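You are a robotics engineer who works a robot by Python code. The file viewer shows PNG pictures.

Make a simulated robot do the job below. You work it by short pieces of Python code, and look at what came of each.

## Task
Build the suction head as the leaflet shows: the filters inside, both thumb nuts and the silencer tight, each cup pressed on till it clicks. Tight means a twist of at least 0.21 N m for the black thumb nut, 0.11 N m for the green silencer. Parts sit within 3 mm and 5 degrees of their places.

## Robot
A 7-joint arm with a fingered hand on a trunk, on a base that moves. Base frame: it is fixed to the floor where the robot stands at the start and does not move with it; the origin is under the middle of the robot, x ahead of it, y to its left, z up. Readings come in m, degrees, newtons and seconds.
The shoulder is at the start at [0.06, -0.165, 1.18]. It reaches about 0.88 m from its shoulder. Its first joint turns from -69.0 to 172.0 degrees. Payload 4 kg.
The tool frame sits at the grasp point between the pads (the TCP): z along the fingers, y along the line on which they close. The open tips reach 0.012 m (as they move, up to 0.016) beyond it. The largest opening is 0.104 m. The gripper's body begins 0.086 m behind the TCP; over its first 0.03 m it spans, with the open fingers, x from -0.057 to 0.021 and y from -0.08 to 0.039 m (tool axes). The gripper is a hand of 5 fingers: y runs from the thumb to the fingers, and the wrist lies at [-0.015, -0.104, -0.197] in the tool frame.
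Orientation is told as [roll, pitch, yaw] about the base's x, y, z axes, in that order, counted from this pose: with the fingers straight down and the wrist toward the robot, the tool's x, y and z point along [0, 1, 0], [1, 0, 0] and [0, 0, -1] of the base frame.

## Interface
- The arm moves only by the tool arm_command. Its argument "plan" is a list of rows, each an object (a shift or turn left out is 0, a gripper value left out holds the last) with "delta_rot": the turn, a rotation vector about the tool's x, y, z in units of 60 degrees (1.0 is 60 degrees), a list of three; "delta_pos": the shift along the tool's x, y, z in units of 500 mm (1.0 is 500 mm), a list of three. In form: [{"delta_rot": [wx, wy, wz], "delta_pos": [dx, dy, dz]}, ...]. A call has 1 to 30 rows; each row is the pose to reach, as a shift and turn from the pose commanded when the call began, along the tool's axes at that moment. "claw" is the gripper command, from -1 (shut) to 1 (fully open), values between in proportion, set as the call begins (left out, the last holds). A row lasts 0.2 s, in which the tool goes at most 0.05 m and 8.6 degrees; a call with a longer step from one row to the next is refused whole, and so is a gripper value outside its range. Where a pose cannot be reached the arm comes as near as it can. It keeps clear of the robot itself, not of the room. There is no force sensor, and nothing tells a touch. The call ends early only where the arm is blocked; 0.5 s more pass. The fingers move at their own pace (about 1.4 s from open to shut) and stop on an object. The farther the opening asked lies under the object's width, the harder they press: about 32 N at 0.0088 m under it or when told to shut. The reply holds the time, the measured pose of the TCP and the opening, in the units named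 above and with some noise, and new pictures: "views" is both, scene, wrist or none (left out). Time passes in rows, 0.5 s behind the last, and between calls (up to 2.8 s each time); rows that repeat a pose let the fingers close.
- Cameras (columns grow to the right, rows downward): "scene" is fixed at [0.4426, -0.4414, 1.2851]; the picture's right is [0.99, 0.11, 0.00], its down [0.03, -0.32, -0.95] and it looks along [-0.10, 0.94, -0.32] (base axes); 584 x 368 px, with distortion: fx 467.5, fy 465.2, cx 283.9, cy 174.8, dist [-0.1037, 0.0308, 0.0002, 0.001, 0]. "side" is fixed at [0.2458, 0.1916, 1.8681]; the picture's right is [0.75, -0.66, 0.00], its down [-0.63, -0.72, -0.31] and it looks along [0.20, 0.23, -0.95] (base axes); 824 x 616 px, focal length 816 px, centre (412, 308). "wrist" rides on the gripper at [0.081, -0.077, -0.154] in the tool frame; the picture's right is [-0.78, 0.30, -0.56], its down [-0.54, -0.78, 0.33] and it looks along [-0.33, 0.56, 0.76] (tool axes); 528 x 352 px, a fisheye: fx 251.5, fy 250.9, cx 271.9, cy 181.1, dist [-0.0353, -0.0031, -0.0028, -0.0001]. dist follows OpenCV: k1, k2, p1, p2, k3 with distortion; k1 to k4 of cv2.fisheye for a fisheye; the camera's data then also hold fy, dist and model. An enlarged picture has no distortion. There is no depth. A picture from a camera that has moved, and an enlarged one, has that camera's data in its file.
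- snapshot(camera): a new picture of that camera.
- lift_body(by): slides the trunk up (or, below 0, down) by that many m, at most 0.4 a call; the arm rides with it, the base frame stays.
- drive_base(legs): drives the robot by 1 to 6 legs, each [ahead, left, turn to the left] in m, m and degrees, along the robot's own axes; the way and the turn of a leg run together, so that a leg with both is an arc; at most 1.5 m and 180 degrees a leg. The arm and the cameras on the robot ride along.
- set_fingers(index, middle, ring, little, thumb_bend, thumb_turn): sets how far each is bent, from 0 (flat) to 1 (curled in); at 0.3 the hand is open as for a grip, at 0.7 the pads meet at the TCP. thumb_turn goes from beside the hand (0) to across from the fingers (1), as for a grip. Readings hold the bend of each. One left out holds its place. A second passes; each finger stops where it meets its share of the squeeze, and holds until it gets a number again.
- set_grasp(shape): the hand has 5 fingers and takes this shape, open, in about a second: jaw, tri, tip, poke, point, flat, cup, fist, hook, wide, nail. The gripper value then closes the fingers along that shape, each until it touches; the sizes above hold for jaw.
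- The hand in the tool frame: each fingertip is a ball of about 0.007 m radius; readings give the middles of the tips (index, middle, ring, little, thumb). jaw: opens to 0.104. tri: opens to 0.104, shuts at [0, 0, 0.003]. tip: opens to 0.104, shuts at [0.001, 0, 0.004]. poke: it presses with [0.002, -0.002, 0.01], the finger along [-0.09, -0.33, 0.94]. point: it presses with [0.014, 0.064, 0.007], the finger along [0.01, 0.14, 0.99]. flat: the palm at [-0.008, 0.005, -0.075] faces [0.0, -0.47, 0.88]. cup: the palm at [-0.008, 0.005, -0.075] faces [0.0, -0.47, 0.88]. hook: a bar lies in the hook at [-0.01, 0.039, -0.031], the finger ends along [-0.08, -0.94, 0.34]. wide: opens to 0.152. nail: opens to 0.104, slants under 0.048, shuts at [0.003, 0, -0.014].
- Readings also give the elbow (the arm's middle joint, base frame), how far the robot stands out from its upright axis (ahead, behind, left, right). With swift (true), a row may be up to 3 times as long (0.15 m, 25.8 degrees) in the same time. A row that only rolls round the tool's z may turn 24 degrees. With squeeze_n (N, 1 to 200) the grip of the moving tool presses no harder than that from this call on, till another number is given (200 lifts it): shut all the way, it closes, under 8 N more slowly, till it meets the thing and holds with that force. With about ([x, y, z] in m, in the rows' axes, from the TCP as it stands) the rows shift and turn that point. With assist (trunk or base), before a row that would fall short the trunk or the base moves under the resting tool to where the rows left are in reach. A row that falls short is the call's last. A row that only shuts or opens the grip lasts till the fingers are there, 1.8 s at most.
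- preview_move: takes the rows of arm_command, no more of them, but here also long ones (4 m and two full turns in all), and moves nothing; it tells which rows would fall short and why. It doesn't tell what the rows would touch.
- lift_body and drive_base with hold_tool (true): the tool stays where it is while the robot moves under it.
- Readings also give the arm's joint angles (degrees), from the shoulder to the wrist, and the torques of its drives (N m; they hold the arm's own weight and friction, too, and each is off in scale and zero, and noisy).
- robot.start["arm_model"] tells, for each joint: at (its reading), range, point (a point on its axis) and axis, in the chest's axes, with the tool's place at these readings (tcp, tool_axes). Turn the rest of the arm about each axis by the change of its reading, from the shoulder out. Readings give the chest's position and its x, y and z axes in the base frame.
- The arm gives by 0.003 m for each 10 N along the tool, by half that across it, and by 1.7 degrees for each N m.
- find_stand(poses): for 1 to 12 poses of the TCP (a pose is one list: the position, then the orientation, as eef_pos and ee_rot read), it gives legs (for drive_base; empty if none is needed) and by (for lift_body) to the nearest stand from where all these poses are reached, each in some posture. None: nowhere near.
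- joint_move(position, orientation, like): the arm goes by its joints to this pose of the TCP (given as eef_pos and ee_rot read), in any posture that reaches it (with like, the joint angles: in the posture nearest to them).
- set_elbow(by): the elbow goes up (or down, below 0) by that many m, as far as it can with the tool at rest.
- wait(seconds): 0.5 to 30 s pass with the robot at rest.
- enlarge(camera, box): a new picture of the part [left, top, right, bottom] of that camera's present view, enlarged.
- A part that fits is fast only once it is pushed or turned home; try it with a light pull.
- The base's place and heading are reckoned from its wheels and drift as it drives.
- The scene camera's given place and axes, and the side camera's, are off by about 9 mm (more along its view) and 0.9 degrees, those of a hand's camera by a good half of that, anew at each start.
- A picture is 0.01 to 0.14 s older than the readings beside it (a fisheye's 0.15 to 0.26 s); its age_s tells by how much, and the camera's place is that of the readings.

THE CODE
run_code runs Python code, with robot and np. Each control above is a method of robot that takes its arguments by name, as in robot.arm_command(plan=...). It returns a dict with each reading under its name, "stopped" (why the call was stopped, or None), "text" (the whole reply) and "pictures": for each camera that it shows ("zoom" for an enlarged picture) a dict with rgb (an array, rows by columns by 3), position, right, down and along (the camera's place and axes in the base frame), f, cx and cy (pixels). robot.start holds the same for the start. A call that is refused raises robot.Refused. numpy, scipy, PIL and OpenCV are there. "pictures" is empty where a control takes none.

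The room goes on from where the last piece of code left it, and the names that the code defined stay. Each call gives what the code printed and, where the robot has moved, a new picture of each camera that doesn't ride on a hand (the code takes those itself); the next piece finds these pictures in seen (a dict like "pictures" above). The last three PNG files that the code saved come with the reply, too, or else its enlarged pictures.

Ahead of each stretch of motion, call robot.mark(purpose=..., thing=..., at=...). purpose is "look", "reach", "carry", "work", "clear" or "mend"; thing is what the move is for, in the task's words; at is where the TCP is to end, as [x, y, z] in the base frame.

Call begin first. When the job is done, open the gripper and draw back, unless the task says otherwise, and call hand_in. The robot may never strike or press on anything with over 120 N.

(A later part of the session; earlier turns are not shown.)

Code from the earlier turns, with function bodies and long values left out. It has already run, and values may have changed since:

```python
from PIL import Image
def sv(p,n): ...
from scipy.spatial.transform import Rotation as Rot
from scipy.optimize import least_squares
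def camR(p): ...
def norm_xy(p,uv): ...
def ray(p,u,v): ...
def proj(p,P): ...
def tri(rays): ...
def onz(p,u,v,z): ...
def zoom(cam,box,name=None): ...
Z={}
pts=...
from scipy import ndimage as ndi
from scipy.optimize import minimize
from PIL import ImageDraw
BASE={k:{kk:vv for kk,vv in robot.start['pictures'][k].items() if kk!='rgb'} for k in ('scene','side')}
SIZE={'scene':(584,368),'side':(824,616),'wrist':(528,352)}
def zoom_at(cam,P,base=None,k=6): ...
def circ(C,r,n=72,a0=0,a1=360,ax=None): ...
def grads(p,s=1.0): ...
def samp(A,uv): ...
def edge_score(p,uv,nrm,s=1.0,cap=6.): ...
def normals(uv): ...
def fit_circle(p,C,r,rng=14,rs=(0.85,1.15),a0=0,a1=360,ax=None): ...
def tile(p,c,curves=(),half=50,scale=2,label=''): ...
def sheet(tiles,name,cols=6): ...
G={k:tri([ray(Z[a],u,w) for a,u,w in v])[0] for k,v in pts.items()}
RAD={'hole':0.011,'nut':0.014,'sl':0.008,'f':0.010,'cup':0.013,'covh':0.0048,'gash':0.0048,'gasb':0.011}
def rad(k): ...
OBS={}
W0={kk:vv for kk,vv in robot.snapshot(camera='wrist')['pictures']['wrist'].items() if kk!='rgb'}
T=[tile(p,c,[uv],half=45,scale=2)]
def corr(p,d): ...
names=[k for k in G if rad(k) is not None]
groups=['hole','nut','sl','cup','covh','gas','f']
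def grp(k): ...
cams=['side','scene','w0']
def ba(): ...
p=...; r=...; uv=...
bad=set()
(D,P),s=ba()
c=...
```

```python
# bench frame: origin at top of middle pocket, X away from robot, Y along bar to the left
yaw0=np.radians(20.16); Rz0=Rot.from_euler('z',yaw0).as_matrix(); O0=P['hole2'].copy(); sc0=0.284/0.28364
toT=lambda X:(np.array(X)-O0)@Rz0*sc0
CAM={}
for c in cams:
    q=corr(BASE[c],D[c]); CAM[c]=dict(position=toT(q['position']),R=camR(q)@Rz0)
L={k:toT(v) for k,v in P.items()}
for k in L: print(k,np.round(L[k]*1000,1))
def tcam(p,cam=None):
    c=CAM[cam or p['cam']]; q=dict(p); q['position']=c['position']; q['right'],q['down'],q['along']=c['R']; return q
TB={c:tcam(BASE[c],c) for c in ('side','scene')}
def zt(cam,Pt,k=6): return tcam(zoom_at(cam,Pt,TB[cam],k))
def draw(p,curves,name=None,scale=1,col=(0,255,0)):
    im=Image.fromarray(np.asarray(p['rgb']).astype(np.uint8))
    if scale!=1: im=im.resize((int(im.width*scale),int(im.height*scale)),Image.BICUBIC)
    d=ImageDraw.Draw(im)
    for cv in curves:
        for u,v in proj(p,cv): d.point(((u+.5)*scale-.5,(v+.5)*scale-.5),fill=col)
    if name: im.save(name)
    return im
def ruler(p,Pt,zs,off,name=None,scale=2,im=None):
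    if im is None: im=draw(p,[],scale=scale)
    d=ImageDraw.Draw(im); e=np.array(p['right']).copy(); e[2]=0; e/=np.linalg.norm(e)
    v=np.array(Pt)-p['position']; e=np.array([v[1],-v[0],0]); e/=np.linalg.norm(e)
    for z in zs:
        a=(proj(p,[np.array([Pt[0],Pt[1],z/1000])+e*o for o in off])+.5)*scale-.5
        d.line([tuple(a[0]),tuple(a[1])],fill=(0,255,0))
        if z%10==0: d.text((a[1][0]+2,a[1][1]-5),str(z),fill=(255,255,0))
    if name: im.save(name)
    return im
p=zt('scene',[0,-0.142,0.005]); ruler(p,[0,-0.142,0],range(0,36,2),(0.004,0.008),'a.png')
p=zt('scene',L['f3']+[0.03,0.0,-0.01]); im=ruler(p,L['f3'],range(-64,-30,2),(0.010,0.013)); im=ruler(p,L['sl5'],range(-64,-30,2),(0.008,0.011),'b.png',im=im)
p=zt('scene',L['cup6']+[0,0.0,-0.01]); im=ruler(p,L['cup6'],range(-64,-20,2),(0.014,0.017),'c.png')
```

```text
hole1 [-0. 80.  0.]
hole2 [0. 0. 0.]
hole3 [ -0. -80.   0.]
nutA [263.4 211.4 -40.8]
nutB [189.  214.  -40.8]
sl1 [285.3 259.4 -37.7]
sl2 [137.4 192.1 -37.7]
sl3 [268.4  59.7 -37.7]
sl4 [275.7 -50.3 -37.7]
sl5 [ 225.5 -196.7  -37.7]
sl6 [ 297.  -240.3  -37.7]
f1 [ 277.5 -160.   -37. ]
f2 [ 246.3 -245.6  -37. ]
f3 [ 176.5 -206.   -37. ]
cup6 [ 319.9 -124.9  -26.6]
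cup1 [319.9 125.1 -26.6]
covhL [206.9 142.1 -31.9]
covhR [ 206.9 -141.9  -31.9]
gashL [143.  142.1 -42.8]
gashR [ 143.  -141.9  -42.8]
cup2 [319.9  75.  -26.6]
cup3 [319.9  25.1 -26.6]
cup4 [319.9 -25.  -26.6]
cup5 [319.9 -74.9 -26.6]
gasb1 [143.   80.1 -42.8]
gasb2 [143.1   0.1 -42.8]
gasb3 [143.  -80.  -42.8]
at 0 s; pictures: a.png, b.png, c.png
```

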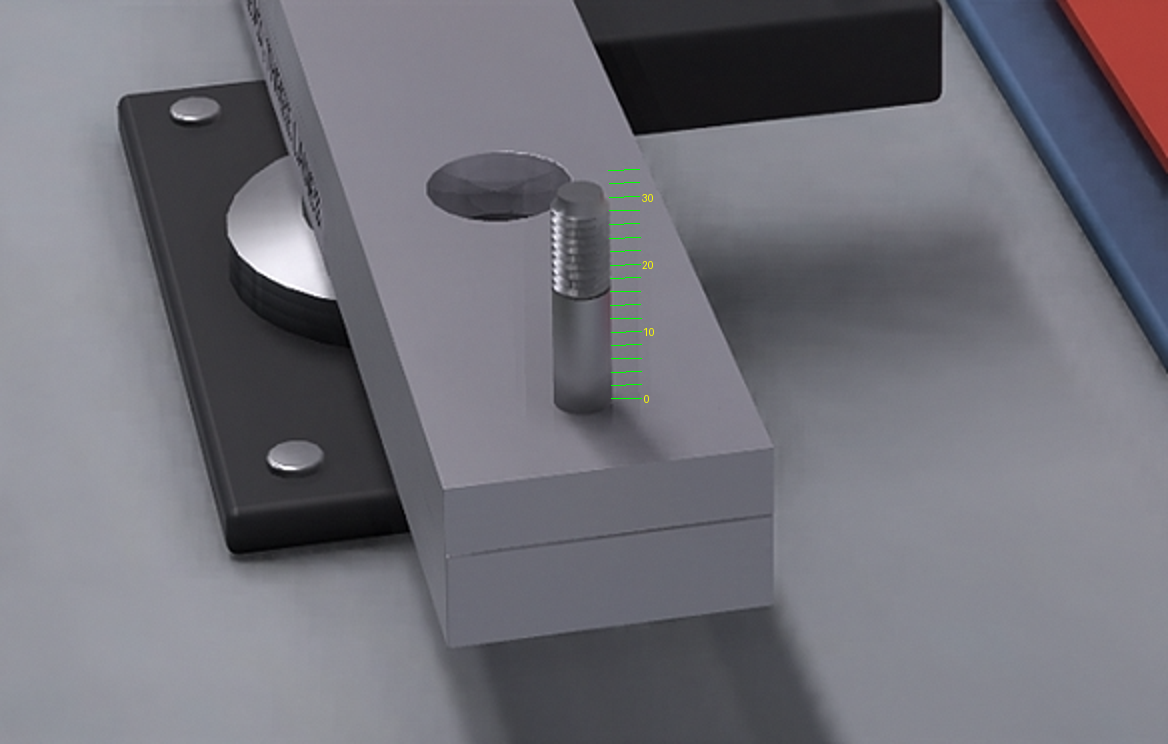

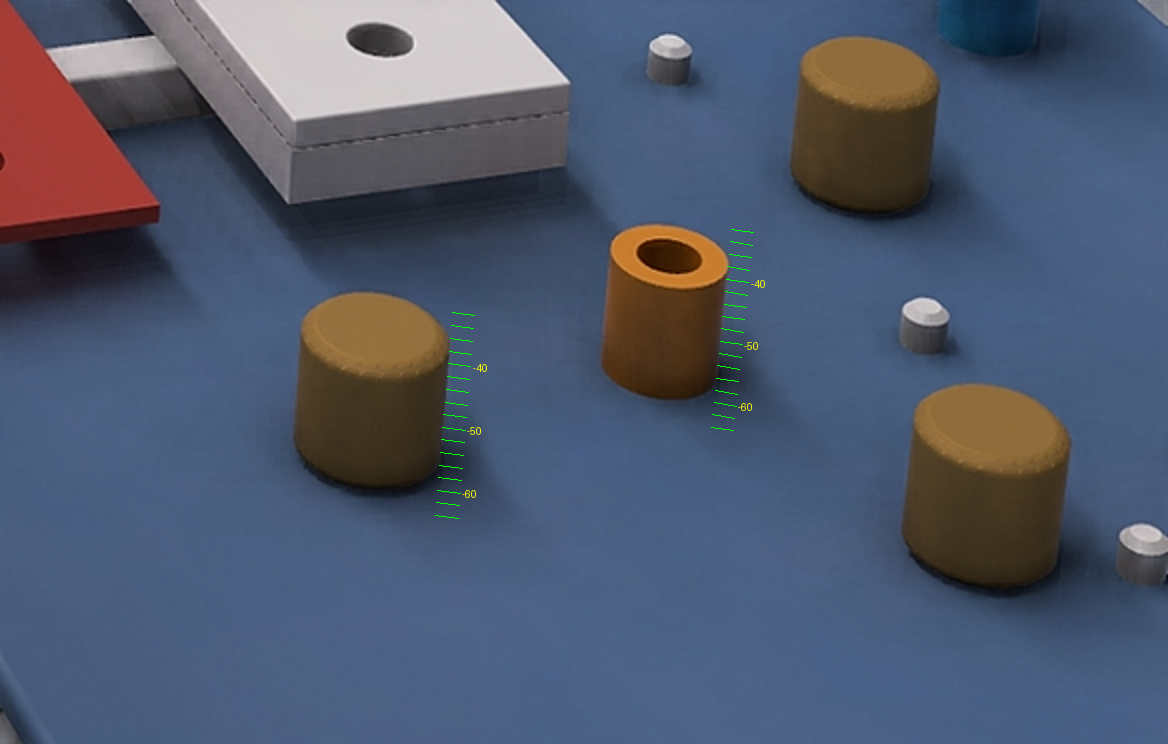

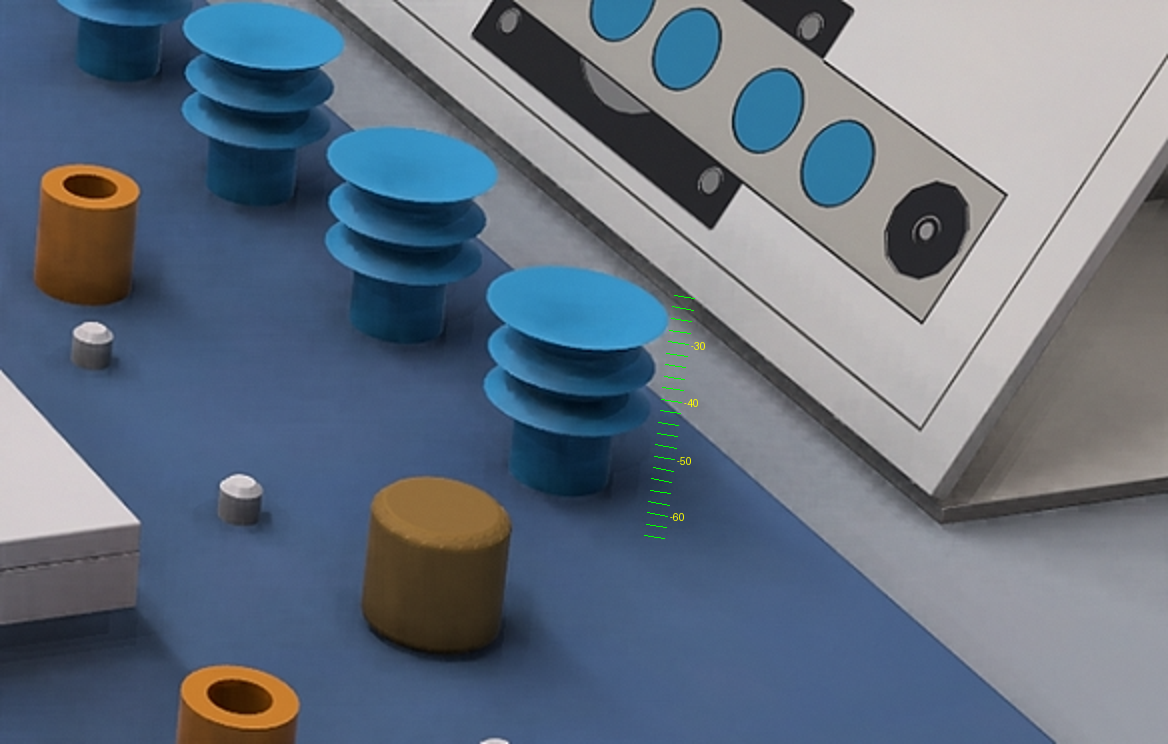

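```python
def triT(obs): return tri([ray(p,u,v) for p,u,v in obs])
for k in Z: Z[k]['cam']='side' if k[0]=='s' else 'scene'
ZT={k:tcam(v) for k,v in Z.items()}
for k in ['studL','studR','silstud','sil','barc_fl','barc_nl','barc_fr','barc_nr']:
    X,e=triT([(ZT[a],u,w) for a,u,w in pts[k]]); L[k]=X; print(k,np.round(X*1000,1),np.round(e,4))
nip=[(('s2',443,347),('c2',226,116)),(('s2',521,387),('c2',249,142)),(('s2',617,436),('c2',281,175)),(('s2',697,477),('c2',309,204)),(('s2',795,526),('c2',346,245)),(('s3',260,320),('c2',379,281))]
for i,v in enumerate(nip):
    X,e=triT([(ZT[a],u,w) for a,u,w in v]); L['nip%d'%(i+1)]=X; print(i,np.round(X*1000,1),np.round(e,4))
p=zt('scene',L['sil']+[-0.02,0,-0.02]); im=ruler(p,L['sil'],range(-60,-4,2),(0.012,0.015)); ruler(p,L['nip2'],range(-34,0,2),(0.004,0.007),'a.png',im=im)
p=zt('scene',L['nutB']+[0,0,-0.01]); im=ruler(p,L['nutB'],range(-60,-36,2),(0.015,0.018),'b.png')
p=zt('scene',L['silstud']+[0,0,-0.01]); im=ruler(p,L['silstud'],range(-20,6,2),(0.005,0.008),'c.png')
```

```text
studL [  0.2 141.8  29.8] [0.0002 0.0002]
studR [  -0.1 -141.7   30.1] [0.0003 0.0003]
silstud [68.  -0.3 -1.8] [0.0006 0.0006]
sil [268.4 109.2  -8.8] [0.0005 0.0005]
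barc_fl [ 22.1 159.9   0.1] [0.0002 0.0002]
barc_nl [-22.  159.6   0.7] [0.0001 0.0001]
barc_fr [  22.  -159.7   -0.1] [0.0001 0.0001]
barc_nr [ -22.  -159.2   -0.8] [0.0003 0.0003]
0 [207.5  98.6  -5.6] [0.0002 0.0002]
1 [207.1  62.4  -5.5] [0.0004 0.0004]
2 [207.   18.2  -4.8] [0.0001 0.0001]
3 [206.6 -18.3  -3.9] [0. 0.]
4 [206.9 -61.9  -4.5] [0.0001 0.0001]
5 [207.1 -97.6  -4.7] [0.0002 0.0002]
at 0 s; pictures: a.png, b.png, c.png
```

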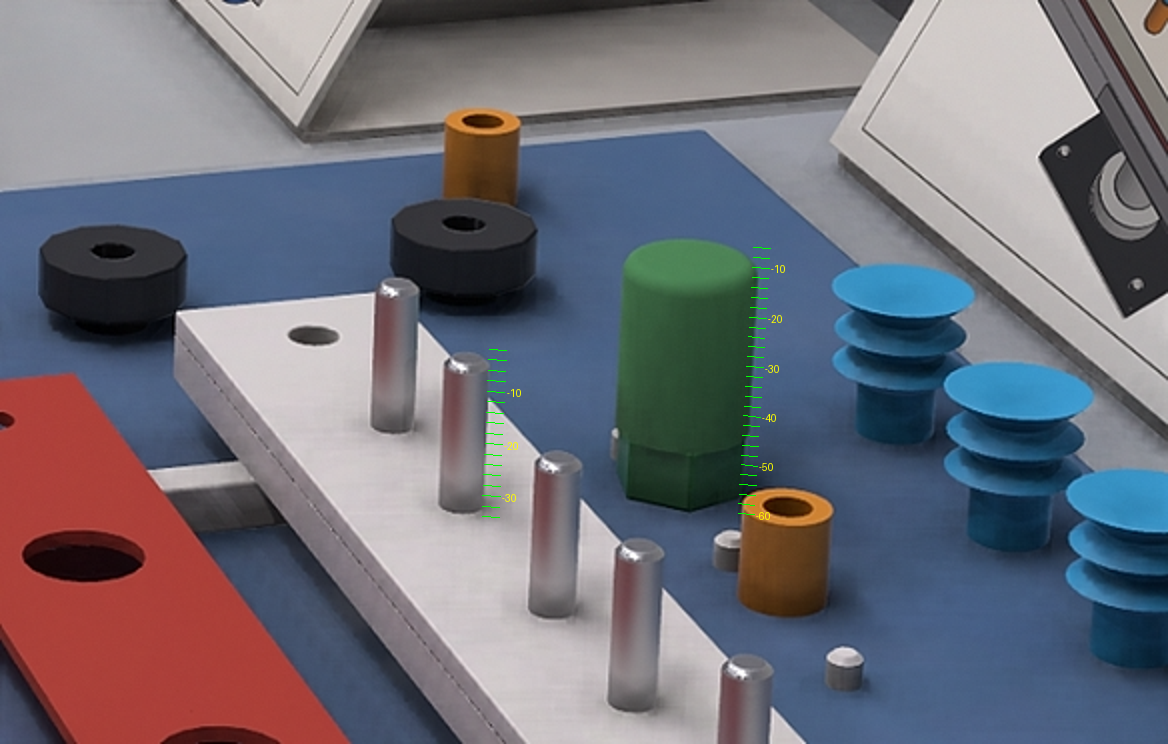

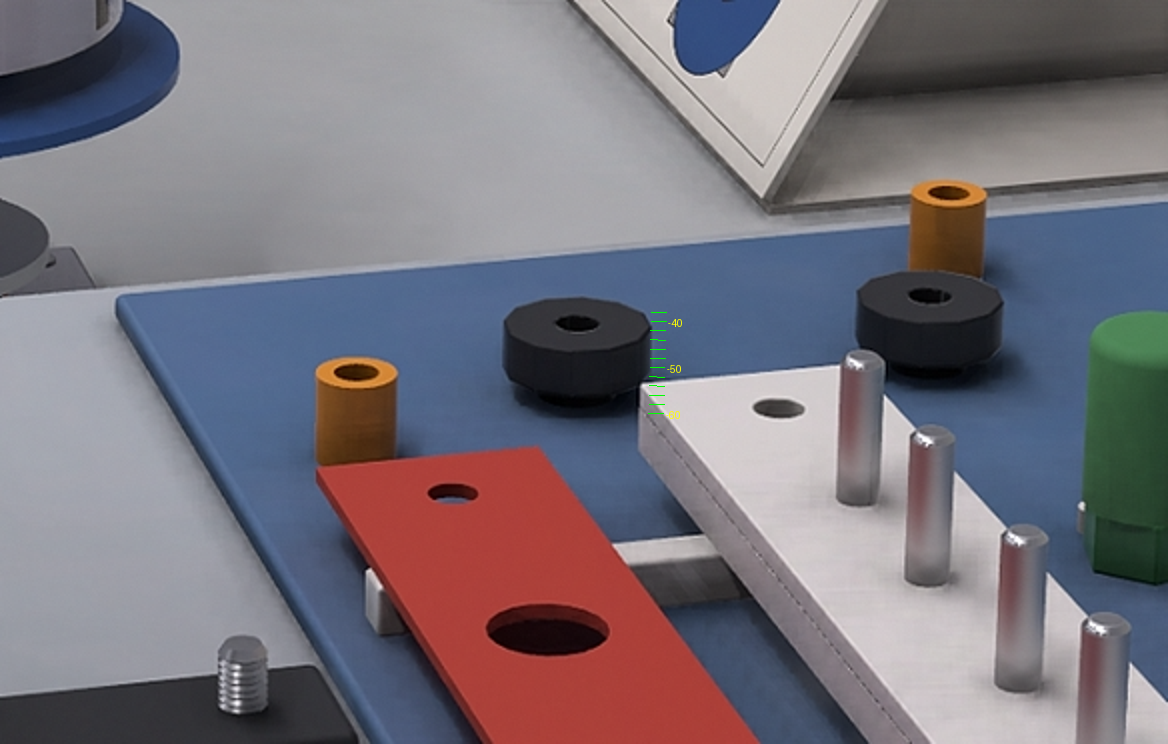

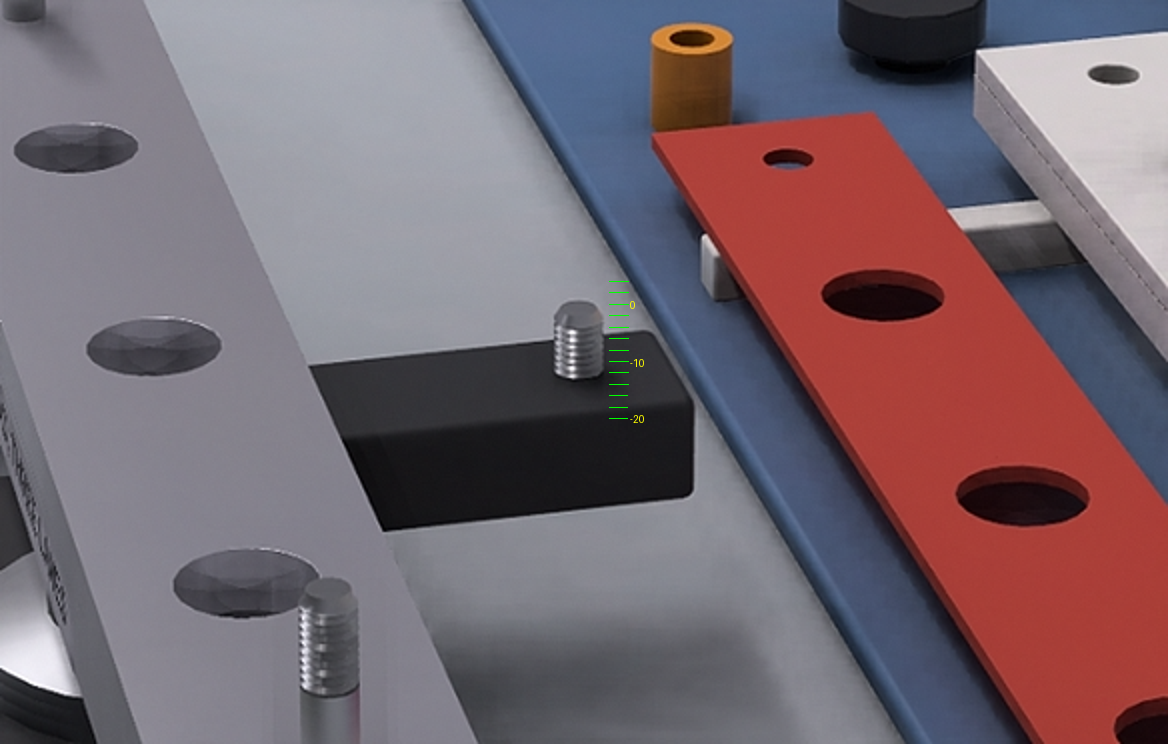

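```python
AM=robot.start['arm_model']; q0=np.radians(AM['at']); AX=np.array(AM['axis'],float); AX/=np.linalg.norm(AX,axis=1,keepdims=True); PT=np.array(AM['point']); LIM=np.radians(AM['range'])
Rt0=np.array(AM['tool_axes']).T; U,_,Vt=np.linalg.svd(Rt0); Rt0=U@Vt; pt0=np.array(AM['tcp'])
def rodr(a,t):
    K=np.array([[0,-a[2],a[1]],[a[2],0,-a[0]],[-a[1],a[0],0]]); return np.eye(3)+np.sin(t)*K+(1-np.cos(t))*K@K
def fk(q,full=False):
    R=np.eye(3);p=np.zeros(3);ax=[];pp=[]
    for i in range(7):
        ax.append(R@AX[i]);pp.append(R@PT[i]+p)
        Ri=rodr(AX[i],q[i]-q0[i]); p=R@(PT[i]-Ri@PT[i])+p; R=R@Ri
    P_=R@pt0+p; Rr=R@Rt0
    if full: return P_,Rr,np.array(ax),np.array(pp)
    return P_,Rr
R00=np.array([[0,1,0],[1,0,0],[0,0,-1.]]).T
def Rof(rpy): return Rot.from_euler('xyz',rpy,degrees=True).as_matrix()@R00
def rpyof(R): return Rot.from_matrix(R@R00.T).as_euler('xyz',degrees=True)
MID=LIM.mean(1);HALF=(LIM[:,1]-LIM[:,0])/2
def ik(Pc,Rc,q,it=60,k0=0.3):
    q=q.copy()
    for _ in range(it):
        p,R,ax,pp=fk(q,True)
        e=np.concatenate([Pc-p,0.3*Rot.from_matrix(Rc@R.T).as_rotvec()])
        J=np.vstack([np.cross(ax,p-pp).T,0.3*ax.T])
        Ji=J.T@np.linalg.inv(J@J.T+1e-4*np.eye(6))
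        u=(q-MID)/HALF; g=-k0*u**7
        dq=Ji@e+(np.eye(7)-Ji@J)@g*(1 if _<it-8 else 0)
        m=np.abs(dq).max()
        if m>0.3: dq*=0.3/m
        q=np.clip(q+dq,LIM[:,0],LIM[:,1])
    p,R=fk(q); err=np.linalg.norm(Pc-p)+0.3*np.linalg.norm(Rot.from_matrix(Rc@R.T).as_rotvec())
    return q,err
def margin(q): return np.degrees(np.minimum(q-LIM[:,0],LIM[:,1]-q)).min()
print(np.degrees(q0),fk(q0))
print('bench origin from robot',O0@Rz0)
def yawrange(Pt,stand,zc,head=0):
    Rh=Rot.from_euler('z',head,degrees=True).as_matrix()
    Pc=Rh.T@(np.array(Pt)-np.array([stand[0],stand[1],zc-0.9167]))
    q,e=ik(Pc,Rof([0,0,-head]),q0,120)
    if e>1e-3: return None
    out=[]
    for s in (-1,1):
        qq=q.copy(); y=0
        while abs(y)<200:
            q2,e=ik(Pc,Rof([0,0,y+10*s-head]),qq,20)
            if e>1e-3 or margin(q2)<3: break
            qq=q2;y+=10*s
        out.append(y)
    return out,np.round(np.degrees(q))
for zc in (1.18,1.30,1.40):
  for stand in [(-0.385,0.165),(-0.385,0.0),(-0.385,-0.1),(-0.385,0.3),(-0.45,0.165)]:
    print(zc,stand,[ (lambda r:r[0] if r else None)(yawrange(Pt,stand,zc)) for Pt in ([0,0.142,0.03],[0,-0.142,0.03],[0.068,0,0.03],[0.285,0.259,-0.045],[0.297,-0.24,-0.045],[0.32,0.125,-0.045])], yawrange([0,0,0.02],stand,zc))
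```

```text
[ 138.27  -19.07  -66.46   98.51  104.08 -107.59  121.97] (array([0.1907, 0.2458, 0.0377]), array([[-0.0002,  1.    ,  0.0014],
       [ 1.    ,  0.0002,  0.0002],
       [ 0.0002,  0.0014, -1.    ]]))
bench origin from robot [0.3867 0.209  0.9167]
1.18 (-0.385, 0.165) [[-60, 0], [-10, 200], [-90, 200], [-50, 90], [-100, 40], [-70, 80]] None
1.18 (-0.385, 0.0) [[-70, 200], None, [-80, 200], None, [-110, 80], [-30, 70]] ([-60, 200], array([  97.,   29., -107.,  138.,   49.,  -90.,  113.]))
1.18 (-0.385, -0.1) [[-20, 180], [0, 0], [-80, 200], None, [-100, 90], None] ([-60, 200], array([ 101.,    8., -108.,  126.,   57.,  -89.,  122.]))
1.18 (-0.385, 0.3) [None, [-100, 140], [-120, 200], [-90, 100], [-80, 0], [-90, 70]] ([-10, 200], array([ 66.,  99., -79., 139.,  54., -53.,  53.]))
1.18 (-0.45, 0.165) [[-80, 200], [-120, 200], [-110, 200], [-20, 50], [-60, 10], [-40, 40]] ([-90, 200], array([ 76.,  67., -84., 135.,  46., -76.,  73.]))
1.3 (-0.385, 0.165) [[-60, 200], [-110, 200], [-90, 200], [-40, 70], [-80, 30], [-60, 60]] ([-80, 200], array([ 44.,  68., -80., 137.,  17., -71.,  81.]))
1.3 (-0.385, 0.0) [[-60, 200], [-70, 200], [-70, 200], None, [-90, 60], [-10, 40]] ([-60, 200], array([ 62.,  33., -99., 130.,  20., -94.,  99.]))
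1.3 (-0.385, -0.1) [[-20, 170], [-60, 200], [-80, 200], None, [-80, 70], None] ([-60, 200], array([  72.,   12., -107.,  118.,   30.,  -95.,  112.]))
1.3 (-0.385, 0.3) [[-70, 200], [-140, 180], [-110, 200], [-70, 80], None, [-80, 60]] ([-100, 200], array([ 43.,  90., -80., 130.,  24., -43.,  72.]))
1.3 (-0.45, 0.165) [[-70, 200], [-110, 200], [-100, 200], None, None, [-10, 10]] ([-90, 200], array([ 52.,  63., -81., 127.,  25., -68.,  75.]))
1.4 (-0.385, 0.165) [[-80, 200], [-100, 200], [-70, 200], [-10, 40], None, [-30, 30]] ([-60, 200], array([ 30.,  61., -78., 124.,   3., -63.,  83.]))
1.4 (-0.385, 0.0) [[-50, 200], [-50, 200], [-40, 200], None, [-60, 30], None] ([-80, 200], array([ 33.,  32., -82., 117.,  -0., -85.,  83.]))
1.4 (-0.385, -0.1) [[-30, 160], [-80, 200], [-40, 200], None, [-60, 50], None] ([-60, 200], array([ 37.,  15., -87., 106.,   1., -91.,  87.]))
1.4 (-0.385, 0.3) [[-50, 200], [-150, 170], [-120, 200], [-50, 60], None, [-50, 30]] ([-100, 200], array([ 30.,  79., -79., 117.,   6., -38.,  83.]))
1.4 (-0.45, 0.165) [[-50, 200], [-120, 190], [-120, 200], None, None, None] ([-70, 200], array([ 38.,  56., -79., 114.,  12., -59.,  78.]))
at 0 s; pictures: none, as the robot has not moved
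```

```python
def rows_from(cmdP,cmdR,poses):
    return [dict(delta_pos=[float(a) for a in cmdR.T@(np.array(p)-cmdP)/0.5],delta_rot=[float(a) for a in Rot.from_matrix(cmdR.T@R).as_rotvec()/np.radians(60)]) for p,R in poses]
cP=np.array(robot.start['eef_pos']); cR=Rof(robot.start['ee_rot'])
def emu(seq,stand,zc):
    poses=[(np.array([p[0]-stand[0],p[1]-stand[1],p[2]+0.9167-(zc-1.18)]),Rof([0,0,y])) for p,y in seq]
    r=robot.preview_move(plan=rows_from(cP,cR,poses)); return r
for stand,zc in [((-0.40,0.165),1.18),((-0.40,0.165),1.25)]:
    seq=[([0.176,-0.206,0.05],0),([0.297,-0.24,-0.045],0),([0,0,0.01],0),([0.32,0.125,-0.045],0),([0.285,0.259,-0.045],0)]
    print(stand,zc,emu(seq,stand,zc)['text'])
    for Pn in ([0,0.142,0.03],[0,-0.142,0.03],[0.068,0,0.03]):
        seq=[([0.1,0,0.1],0)]+[(Pn,y) for y in (0,45,90,120,150,170,120,60,0,-30,-50,-70)]
        print(Pn,emu(seq,stand,zc)['text'])
```

```text
(-0.4, 0.165) 1.18 every row is in reach
fingertips at the last pose, as now bent (base frame): [[0.743, 0.098, 0.871], [0.744, 0.081, 0.87], [0.744, 0.064, 0.875], [0.742, 0.049, 0.894], [0.626, 0.092, 0.872]]
[0, 0.142, 0.03] every row is in reach
fingertips at the last pose, as now bent (base frame): [[0.425, -0.077, 0.946], [0.409, -0.084, 0.945], [0.393, -0.089, 0.949], [0.378, -0.092, 0.968], [0.379, 0.031, 0.946]]
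[0, -0.142, 0.03] every row is in reach
fingertips at the last pose, as now bent (base frame): [[0.424, -0.361, 0.946], [0.409, -0.368, 0.945], [0.393, -0.373, 0.949], [0.378, -0.376, 0.968], [0.379, -0.253, 0.947]]
[0.068, 0, 0.03] every row is in reach
fingertips at the last pose, as now bent (base frame): [[0.493, -0.219, 0.946], [0.477, -0.226, 0.945], [0.461, -0.231, 0.949], [0.446, -0.235, 0.968], [0.447, -0.111, 0.947]]
(-0.4, 0.165) 1.25 every row is in reach
fingertips at the last pose, as now bent (base frame): [[0.743, 0.098, 0.801], [0.744, 0.081, 0.8], [0.744, 0.064, 0.805], [0.742, 0.049, 0.824], [0.626, 0.092, 0.802]]
[0, 0.142, 0.03] every row is in reach
fingertips at the last pose, as now bent (base frame): [[0.425, -0.077, 0.876], [0.409, -0.084, 0.875], [0.393, -0.089, 0.879], [0.379, -0.093, 0.898], [0.38, 0.031, 0.876]]
[0, -0.142, 0.03] every row is in reach
fingertips at the last pose, as now bent (base frame): [[0.425, -0.361, 0.876], [0.409, -0.368, 0.875], [0.393, -0.373, 0.879], [0.378, -0.377, 0.898], [0.379, -0.253, 0.877]]
[0.068, 0, 0.03] every row is in reach
fingertips at the last pose, as now bent (base frame): [[0.493, -0.219, 0.876], [0.477, -0.226, 0.875], [0.461, -0.232, 0.879], [0.446, -0.235, 0.898], [0.447, -0.111, 0.877]]
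at 0 s; pictures: scene, side
```

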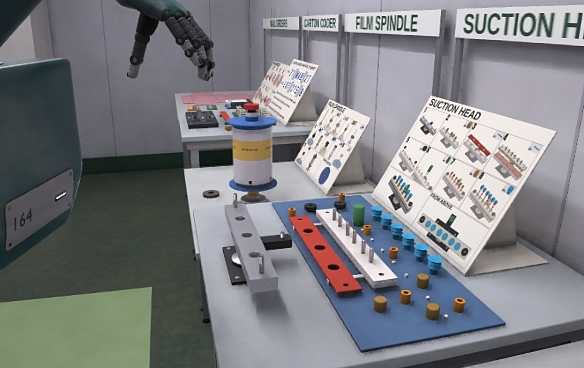

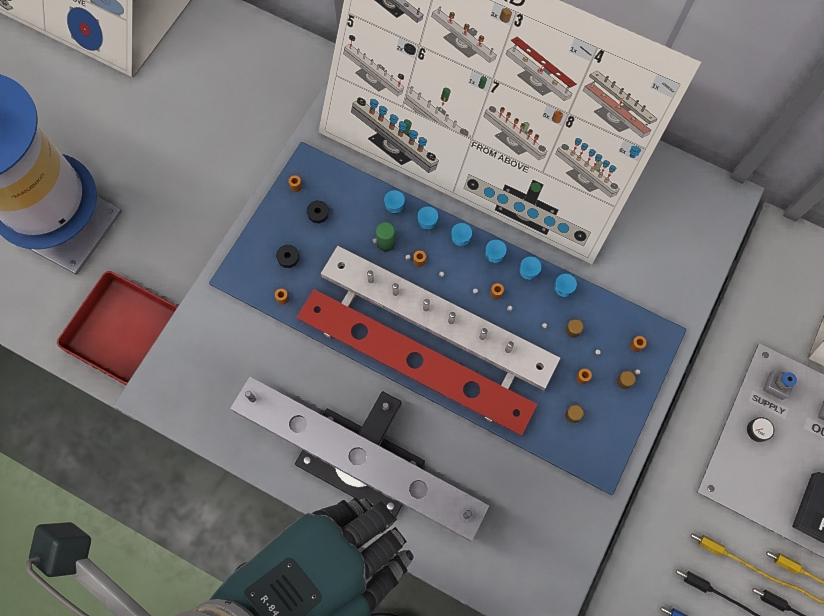

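```python
zoom('scene',[405,95,502,156],'a.png')
stand=np.array([-0.39,0.165,0]); tgt=O0+Rz0@stand; th=np.radians(20.16)
V=np.array([[np.sin(th),-(1-np.cos(th))],[1-np.cos(th),np.sin(th)]])/th
leg=np.linalg.solve(V,tgt[:2]); print(tgt,leg)
robot.mark(purpose='reach',thing='filters (stand square to the bench)',at=[float(a) for a in (np.array([tgt[0],tgt[1],0])+Rz0@cP)])
r=robot.drive_base(legs=[[float(leg[0]),float(leg[1]),20.16]]); print(r['text'])
w=robot.snapshot(camera='wrist'); sv(w['pictures']['wrist'],'b.png'); print(w['text'])
```

```text
[-0.132   0.35    0.9167] [-0.0691  0.3696]
time: 3.0
eef_pos: [-0.0365, 0.6453, 1.2168]
ee_rot: [-0.1, 0.2, 20.0]
finger_gap: 0.1038
shape: jaw
bend: [0.3, 0.3, 0.3, 0.3, 0.3, 0.97]
fingertips: [[0.0056, 0.0586, 0.0029], [-0.0112, 0.0586, 0.0037], [-0.0283, 0.0593, -0.0009], [-0.0428, 0.0571, -0.0187], [0.0004, -0.0593, 0.0016]]
joint angles: [138.3, -19.1, -66.5, 98.5, 104.1, -107.6, 121.9]
joint torques: [6.44, 11.04, 4.26, -2.64, -0.76, -0.26, -0.03]
elbow: [0.1276, 0.4027, 1.4218]
trunk travel left (down, up): [-0.675, 0.235]
robot x, y, heading: [-0.1326, 0.3465, 19.7]
stands out: [0.347, 0.24, 0.283, 0.24]
chest position: [-0.1324, 0.3494, 1.1807]
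chest axes: [[0.9398, 0.3416, -0.0011], [-0.3416, 0.9398, -0.0006], [0.0009, 0.0009, 1.0]]
taken
at 3 s; pictures: scene, side, a.png, b.png
```

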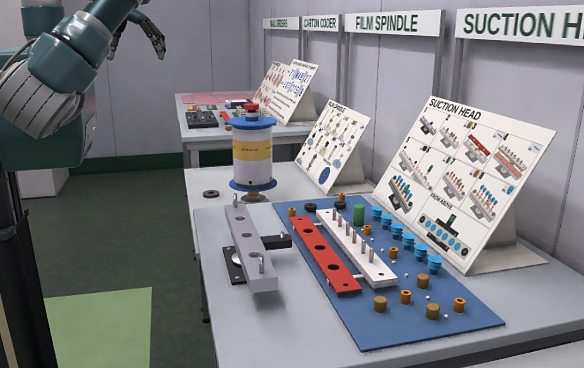

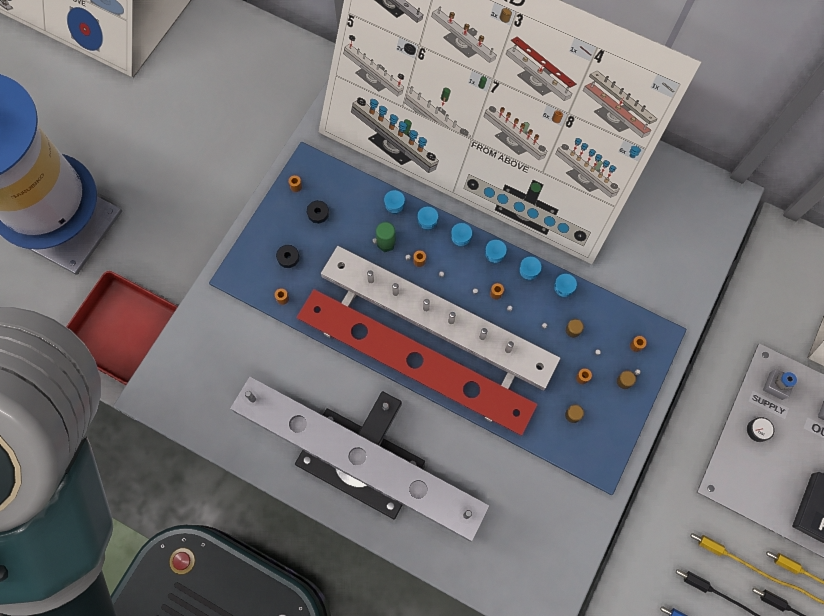

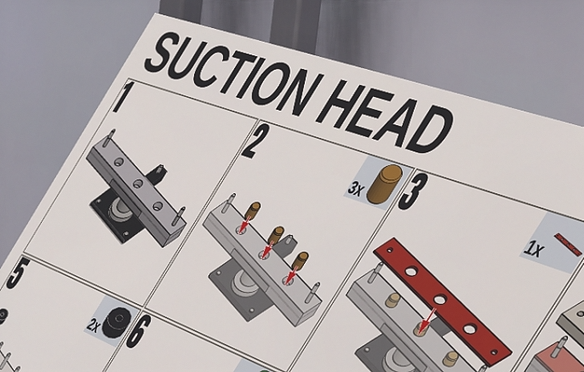

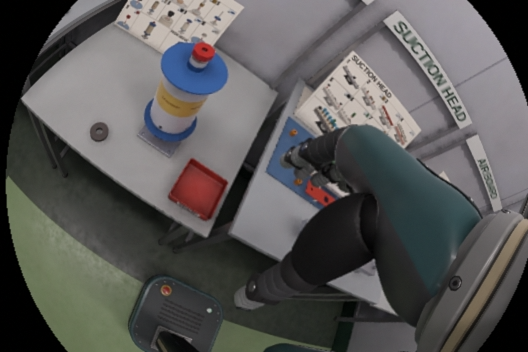

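```python
# bench -> robot (odometry) frame
XF=dict(R=Rz0.copy(),O=O0.copy())
def b2r(P,R): return XF['O']+XF['R']@np.array(P,float), XF['R']@R
def r2b(P,R): return XF['R'].T@(np.array(P,float)-XF['O']), XF['R'].T@R
ST=dict(P=np.array(r['eef_pos']),R=Rof(r['ee_rot']),last=r)   # commanded pose, robot frame
LOG=[]
def Ry(y): return Rof([0,0,y]) if np.isscalar(y) else (np.array(y) if np.ndim(y)==2 else Rof(y))
def cur(): return r2b(ST['P'],ST['R'])
def meas(r=None):
    r=r or ST['last']; return r2b(r['eef_pos'],Rof(r['ee_rot']))
def claw_of(g): return float(np.clip(g/0.104*2-1,-1,1))
def plan_path(wps,v=0.04,w=7.0,acc=0.33,blend=0.04,start=None):
    P0,R0=start or cur(); Ps=[P0]+[np.array(p,float) for p,_ in wps]; Rs=[R0]+[Ry(y) for _,y in wps]
    rv=[np.zeros(3)]; 
    dense=[]; 
    n=len(Ps)-1
    def at(s):
        i=min(int(s),n-1); f=s-i
        return Ps[i]+(Ps[i+1]-Ps[i])*f, Rot.from_rotvec(Rot.from_matrix(Rs[i+1]@Rs[i].T).as_rotvec()*f).as_matrix()@Rs[i]
    ln=[max(np.linalg.norm(Ps[i+1]-Ps[i]),1e-6) for i in range(n)]
    b=[0]+[min(blend,0.48*ln[i-1],0.48*ln[i]) for i in range(1,n)]+[0]
    for i in range(n):
        for s in np.linspace(i+b[i]/ln[i],i+1-b[i+1]/ln[i],40): dense.append(at(s))
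        if i<n-1 and b[i+1]>0:
            s0,s1=i+1-b[i+1]/ln[i],i+1+b[i+1]/ln[i+1]; A,Bp,C=at(s0)[0],Ps[i+1],at(s1)[0]
            for f in np.linspace(0,1,22)[1:-1]:
                dense.append(((1-f)**2*A+2*f*(1-f)*Bp+f*f*C, at(s0+(s1-s0)*f)[1]))
    c=[0]
    for (p,R),(p2,R2) in zip(dense[:-1],dense[1:]):
        c.append(c[-1]+max(np.linalg.norm(p2-p)/v,np.degrees(Rot.from_matrix(R2@R.T).magnitude())/w)+1e-9)
    c=np.array(c); Tt=c[-1]
    N=1
    while True:
        st=np.array([min(1,acc*(k+1),acc*(N-k)) for k in range(N)])
        if st.sum()>=Tt: break
        N+=1
    ss=np.cumsum(st)/st.sum()*Tt; out=[]
    for s in ss:
        j=min(np.searchsorted(c,s),len(c)-1); j=max(j,1); f=np.clip((s-c[j-1])/(c[j]-c[j-1]),0,1)
        (p,R),(p2,R2)=dense[j-1],dense[j]
        out.append((p+(p2-p)*f,Rot.from_rotvec(Rot.from_matrix(R2@R.T).as_rotvec()*f).as_matrix()@R))
    out[-1]=(Ps[-1],Rs[-1]); return out
def send(poses,gap=None,quiet=False,**kw):
    if gap is not None: kw['claw']=claw_of(gap)
    for i in range(0,len(poses),30):
        ch=[b2r(p,Ry(R)) for p,R in poses[i:i+30]]
        r=robot.arm_command(plan=rows_from(ST['P'],ST['R'],ch),**kw); ST['last']=r
        kw.pop('claw',None)
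        ST['P'],ST['R']=ch[-1]
        e=np.array(r['eef_pos'])-ST['P']
        LOG.append((ST['P'].copy(),ST['R'].copy(),{k:v for k,v in r.items() if k!='pictures'}))
        if r['stopped']:
            print('STOPPED',r['text']); raise RuntimeError('stopped')
    if not quiet: show()
    return r
def show(r=None):
    r=r or ST['last']; p,R=meas(r); pc,Rc=cur()
    print('t%.1f'%r['time'],'cmd',np.round(pc*1000,1),np.round(rpyof(Rc),1),'meas-cmd',np.round((p-pc)*1000,1),np.round(np.degrees(Rot.from_matrix(R@Rc.T).as_rotvec()),2),'gap',r['finger_gap'],'q',r['joint angles'],'chest z',r['chest position'][2])
def go(wps,gap=None,v=0.04,w=7.0,acc=0.33,blend=0.04,extra=[],**kw):
    return send(plan_path(wps,v,w,acc,blend)+list(extra),gap,**kw)
def mark(purpose,thing,Pt): robot.mark(purpose=purpose,thing=thing,at=[round(float(a),4) for a in b2r(Pt,np.eye(3))[0]])
print(cur())
mark('reach','filter',L['f3']+[0,0,0])
r=robot.set_grasp(shape='tri'); print(r['text'])
r=go([([0.0,0.10,0.17],0)],gap=0.042); print(r['text'])
w=robot.snapshot(camera='wrist'); sv(w['pictures']['wrist'],'a.png')
```

```text
(array([-0.1986,  0.4093,  0.3001]), array([[ 0.0028,  1.    , -0.0035],
       [ 1.    , -0.0028, -0.0017],
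       [-0.0017, -0.0035, -1.    ]]))
time: 3.9
eef_pos: [-0.0364, 0.6452, 1.2169]
ee_rot: [0.0, 0.2, 20.0]
finger_gap: 0.1021
shape: tri
bend: [0.31, 0.3, 0.92, 0.92, 0.3, 0.97]
fingertips: [[0.0076, 0.0584, 0.003], [-0.009, 0.0599, 0.0041], [-0.0255, -0.0071, -0.0505], [-0.0369, -0.0087, -0.0547], [0.0004, -0.0593, 0.0016]]
joint angles: [138.3, -19.1, -66.5, 98.5, 104.1, -107.6, 121.9]
joint torques: [6.4, 11.04, 4.21, -2.82, -0.73, -0.23, -0.04]
elbow: [0.1276, 0.4027, 1.4218]
trunk travel left (down, up): [-0.675, 0.235]
robot x, y, heading: [-0.1327, 0.3468, 19.7]
stands out: [0.347, 0.24, 0.283, 0.24]
chest position: [-0.1323, 0.3494, 1.1807]
chest axes: [[0.9398, 0.3416, -0.0012], [-0.3417, 0.9398, -0.0003], [0.001, 0.0007, 1.0]]
t7.4 cmd [  0. 100. 170.] [0. 0. 0.] meas-cmd [ 0.2 -0.3  0.6] [ 0.2  -0.   -0.06] gap 0.0423 q [128.7, 44.9, -104.0, 139.7, 80.7, -80.8, 95.3] chest z 1.1798
time: 7.4
eef_pos: [0.2568, 0.4232, 1.0873]
ee_rot: [0.2, 0.0, 20.1]
finger_gap: 0.0423
shape: tri
bend: [0.54, 0.54, 0.95, 0.96, 0.53, 1.0]
fingertips: [[0.0091, 0.0275, 0.0049], [-0.0077, 0.0278, 0.004], [-0.025, -0.0074, -0.0564], [-0.0367, -0.0079, -0.0616], [0.0002, -0.029, 0.0026]]
joint angles: [128.7, 44.9, -104.0, 139.7, 80.7, -80.8, 95.3]
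joint torques: [10.09, -3.46, 4.67, -1.72, -0.75, -0.04, 0.01]
elbow: [0.2478, 0.0694, 1.3349]
joints allow a turn about the tool's z of: [120.0, -250.0]
trunk travel left (down, up): [-0.675, 0.235]
robot x, y, heading: [-0.1327, 0.3468, 19.7]
stands out: [0.457, 0.24, 0.24, 0.465]
chest position: [-0.1313, 0.3455, 1.1798]
chest axes: [[0.9398, 0.3417, -0.0019], [-0.3417, 0.9398, 0.0024], [0.0026, -0.0016, 1.0]]
at 7 s; pictures: scene, side, a.png
```

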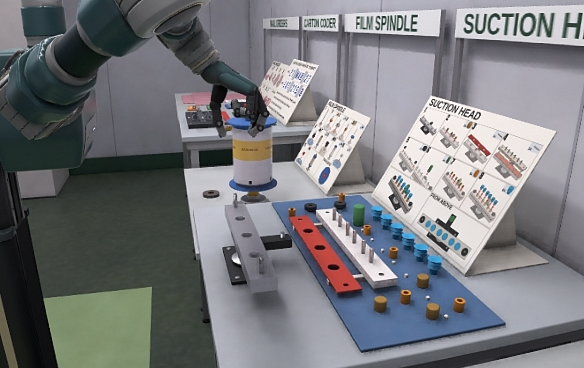

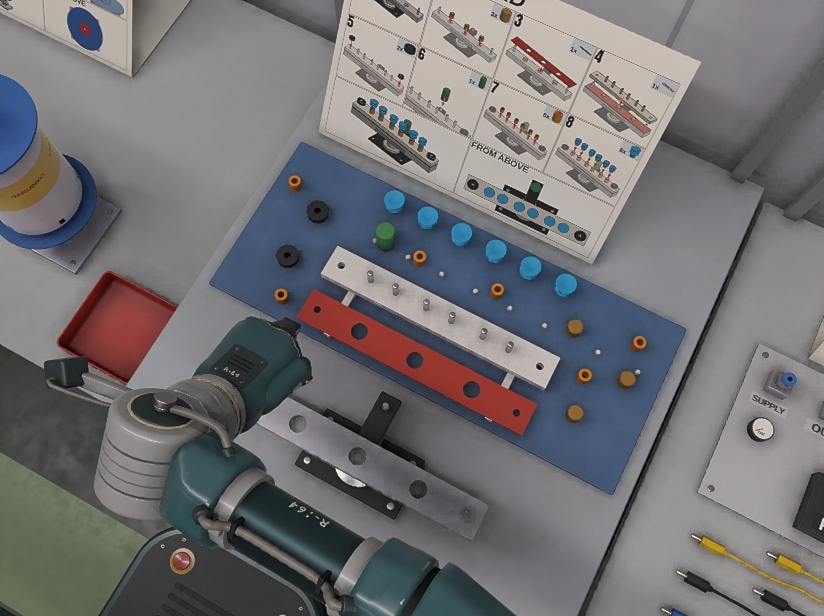

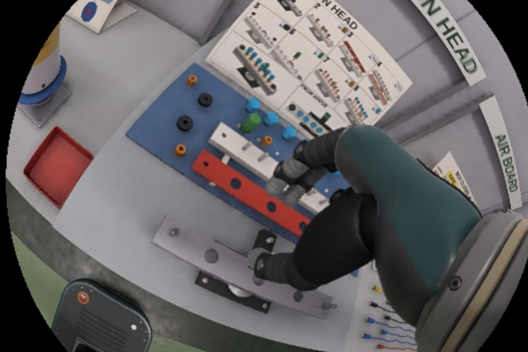

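```python
RL={k:OBS[(k,'side')]['r']*0.99 for k in names}
for k in names:
    g=[RL[j] for j in names if rad(j)==rad(k) and grp(j)==grp(k)]; RL[k]=float(np.mean(g))
print({k:round(v*2000,1) for k,v in RL.items()})
HE=dict(d=D['w0'].copy())
def wcam(p,he=None,xf=None):
    # wrist picture -> corrected pose in bench frame
    xf=xf or XF; q=corr(p,HE['d'] if he is None else he)
    q['position']=xf['R'].T@(q['position']-xf['O']); q['right'],q['down'],q['along']=camR(q)@xf['R']; return q
def setpose(p,pos,R):
    q=dict(p); q['position']=pos; q['right'],q['down'],q['along']=R; return q
def strip(p): return {k:v for k,v in p.items() if k!='rgb' and k[0]!='g'}
def wzoom(Pt,wb,k=4):
    p=zoom_at('wrist',Pt,wb,k); return setpose(p,wb['position'],camR(wb))
def pnp(wb,obs):
    def res(d):
        q=corr(wb,d); R=camR(q); out=[]
        for X,xy in obs:
            v=R@(X-q['position']); out+=list((v[:2]/v[2]-xy)*v[2]*1000/np.sqrt(1+xy@xy))
        return np.array(out)
    s=least_squares(res,np.zeros(6),x_scale=0.001,loss='soft_l1',f_scale=0.15); return corr(wb,s.x),s.x,res(s.x).reshape(-1,2)
VIEWS=[]
def wview(keys,rng=30,name='a.png',pose=None,store=True,k=4):
    w=robot.snapshot(camera='wrist'); raw=strip(w['pictures']['wrist']); wb=wcam(raw)
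    if pose is not None: wb=setpose(wb,pose['position'],camR(pose))
    T=[];obs=[]
    for key in keys:
        p=wzoom(L[key],wb,k); c,r_,uv,sc=fit_circle(p,L[key],RL[key],rng=rng,rs=(1,1))
        obs.append((L[key].copy(),norm_xy(p,c)[0])); T.append((p,c,uv,key))
    q,d,e=pnp(wb,obs)
    print('pnp shift',np.round(d[:3]*1000,2),np.round(np.degrees(d[3:]),3),'res',dict(zip(keys,np.round(np.linalg.norm(e,axis=1),2).tolist())))
    if name: sheet([tile(p,c,[uv],half=70,scale=160/140,label='%s %s'%(key,np.round(c-proj(p,L[key])[0]))) for p,c,uv,key in T],name,7)
    V=dict(raw=raw,obs=obs,keys=list(keys),pose=q,e=e,read={k:v for k,v in ST['last'].items() if k!='pictures'},cmd=(ST['P'].copy(),ST['R'].copy()))
    if store: VIEWS.append(V)
    return V
V=wview(['hole1','nutA','nutB','sl1','sl2','sl3','cup1','cup2','cup3','covhL','gashL','gasb1','gasb2'],store=False)
print(V['raw'])
```

```text
{'hole1': 21.2, 'hole2': 21.1, 'hole3': 21.1, 'nutA': 29.4, 'nutB': 29.4, 'sl1': 16.2, 'sl2': 16.2, 'sl3': 16.2, 'sl4': 16.2, 'sl5': 16.2, 'sl6': 16.2, 'f1': 19.9, 'f2': 19.9, 'f3': 19.9, 'cup6': 27.3, 'cup1': 27.3, 'covhL': 9.8, 'covhR': 9.8, 'gashL': 9.6, 'gashR': 9.6, 'cup2': 27.3, 'cup3': 27.3, 'cup4': 27.3, 'cup5': 27.3, 'gasb1': 22.0, 'gasb2': 22.0, 'gasb3': 22.0}
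pnp shift [ 2.17 -0.83  0.57] [-0.09   0.074  0.23 ] res {'hole1': 0.03, 'nutA': 0.17, 'nutB': 0.23, 'sl1': 0.07, 'sl2': 0.02, 'sl3': 0.05, 'cup1': 0.07, 'cup2': 0.01, 'cup3': 0.11, 'covhL': 0.17, 'gashL': 0.02, 'gasb1': 0.05, 'gasb2': 0.17}
{'position': array([0.1562, 0.4725, 1.2429]), 'right': array([ 0.5439, -0.6288,  0.5556]), 'down': array([-0.5449, -0.7683, -0.3361]), 'along': array([ 0.6382, -0.1199, -0.7604]), 'f': 251.5, 'cx': 271.9, 'cy': 181.1, 'fy': 250.9, 'dist': array([-0.0353, -0.0031, -0.0028, -0.0001]), 'model': 'fisheye', 'age_s': 0.198}
at 7 s; pictures: a.png
```

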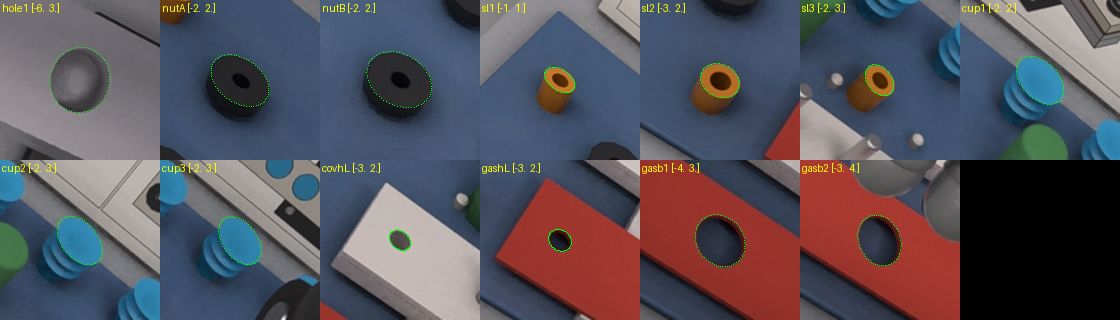

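```python
V=wview(['hole1','nutA','nutB','sl1','sl2','sl3','cup1','cup2','cup3','covhL','gashL','gasb1','gasb2'],rng=6,pose=V['pose'],name=None,k=6)
def ball(p,C,r):
    return circ(C,r,60,ax=np.array(C)-p['position'])
def tips_b(r=None,pose=None):
    r=r or ST['last']; p,R=pose or meas(r); return [p+R@np.array(t) for t in r['fingertips']]
tp=tips_b(); pm,Rm=meas()
wb=wcam(V['raw'])
p=wzoom(pm,wb,4); draw(p,[ball(p,tp[i],0.007) for i in (0,1,4)],'a.png',1.6)
p=zt('scene',pm+[0,0,0.02]); draw(p,[ball(p,tp[i],0.007) for i in (0,1,4)],'b.png',2)
print(wb['position']-V['pose']['position'])
```

```text
pnp shift [-0.47 -0.04  0.18] [-0.005 -0.046  0.001] res {'hole1': 0.02, 'nutA': 0.34, 'nutB': 0.25, 'sl1': 0.14, 'sl2': 0.02, 'sl3': 0.08, 'cup1': 0.03, 'cup2': 0.15, 'cup3': 0.05, 'covhL': 0.17, 'gashL': 0.04, 'gasb1': 0.1, 'gasb2': 0.14}
[-0.0016  0.0011 -0.0007]
at 7 s; pictures: a.png, b.png
```

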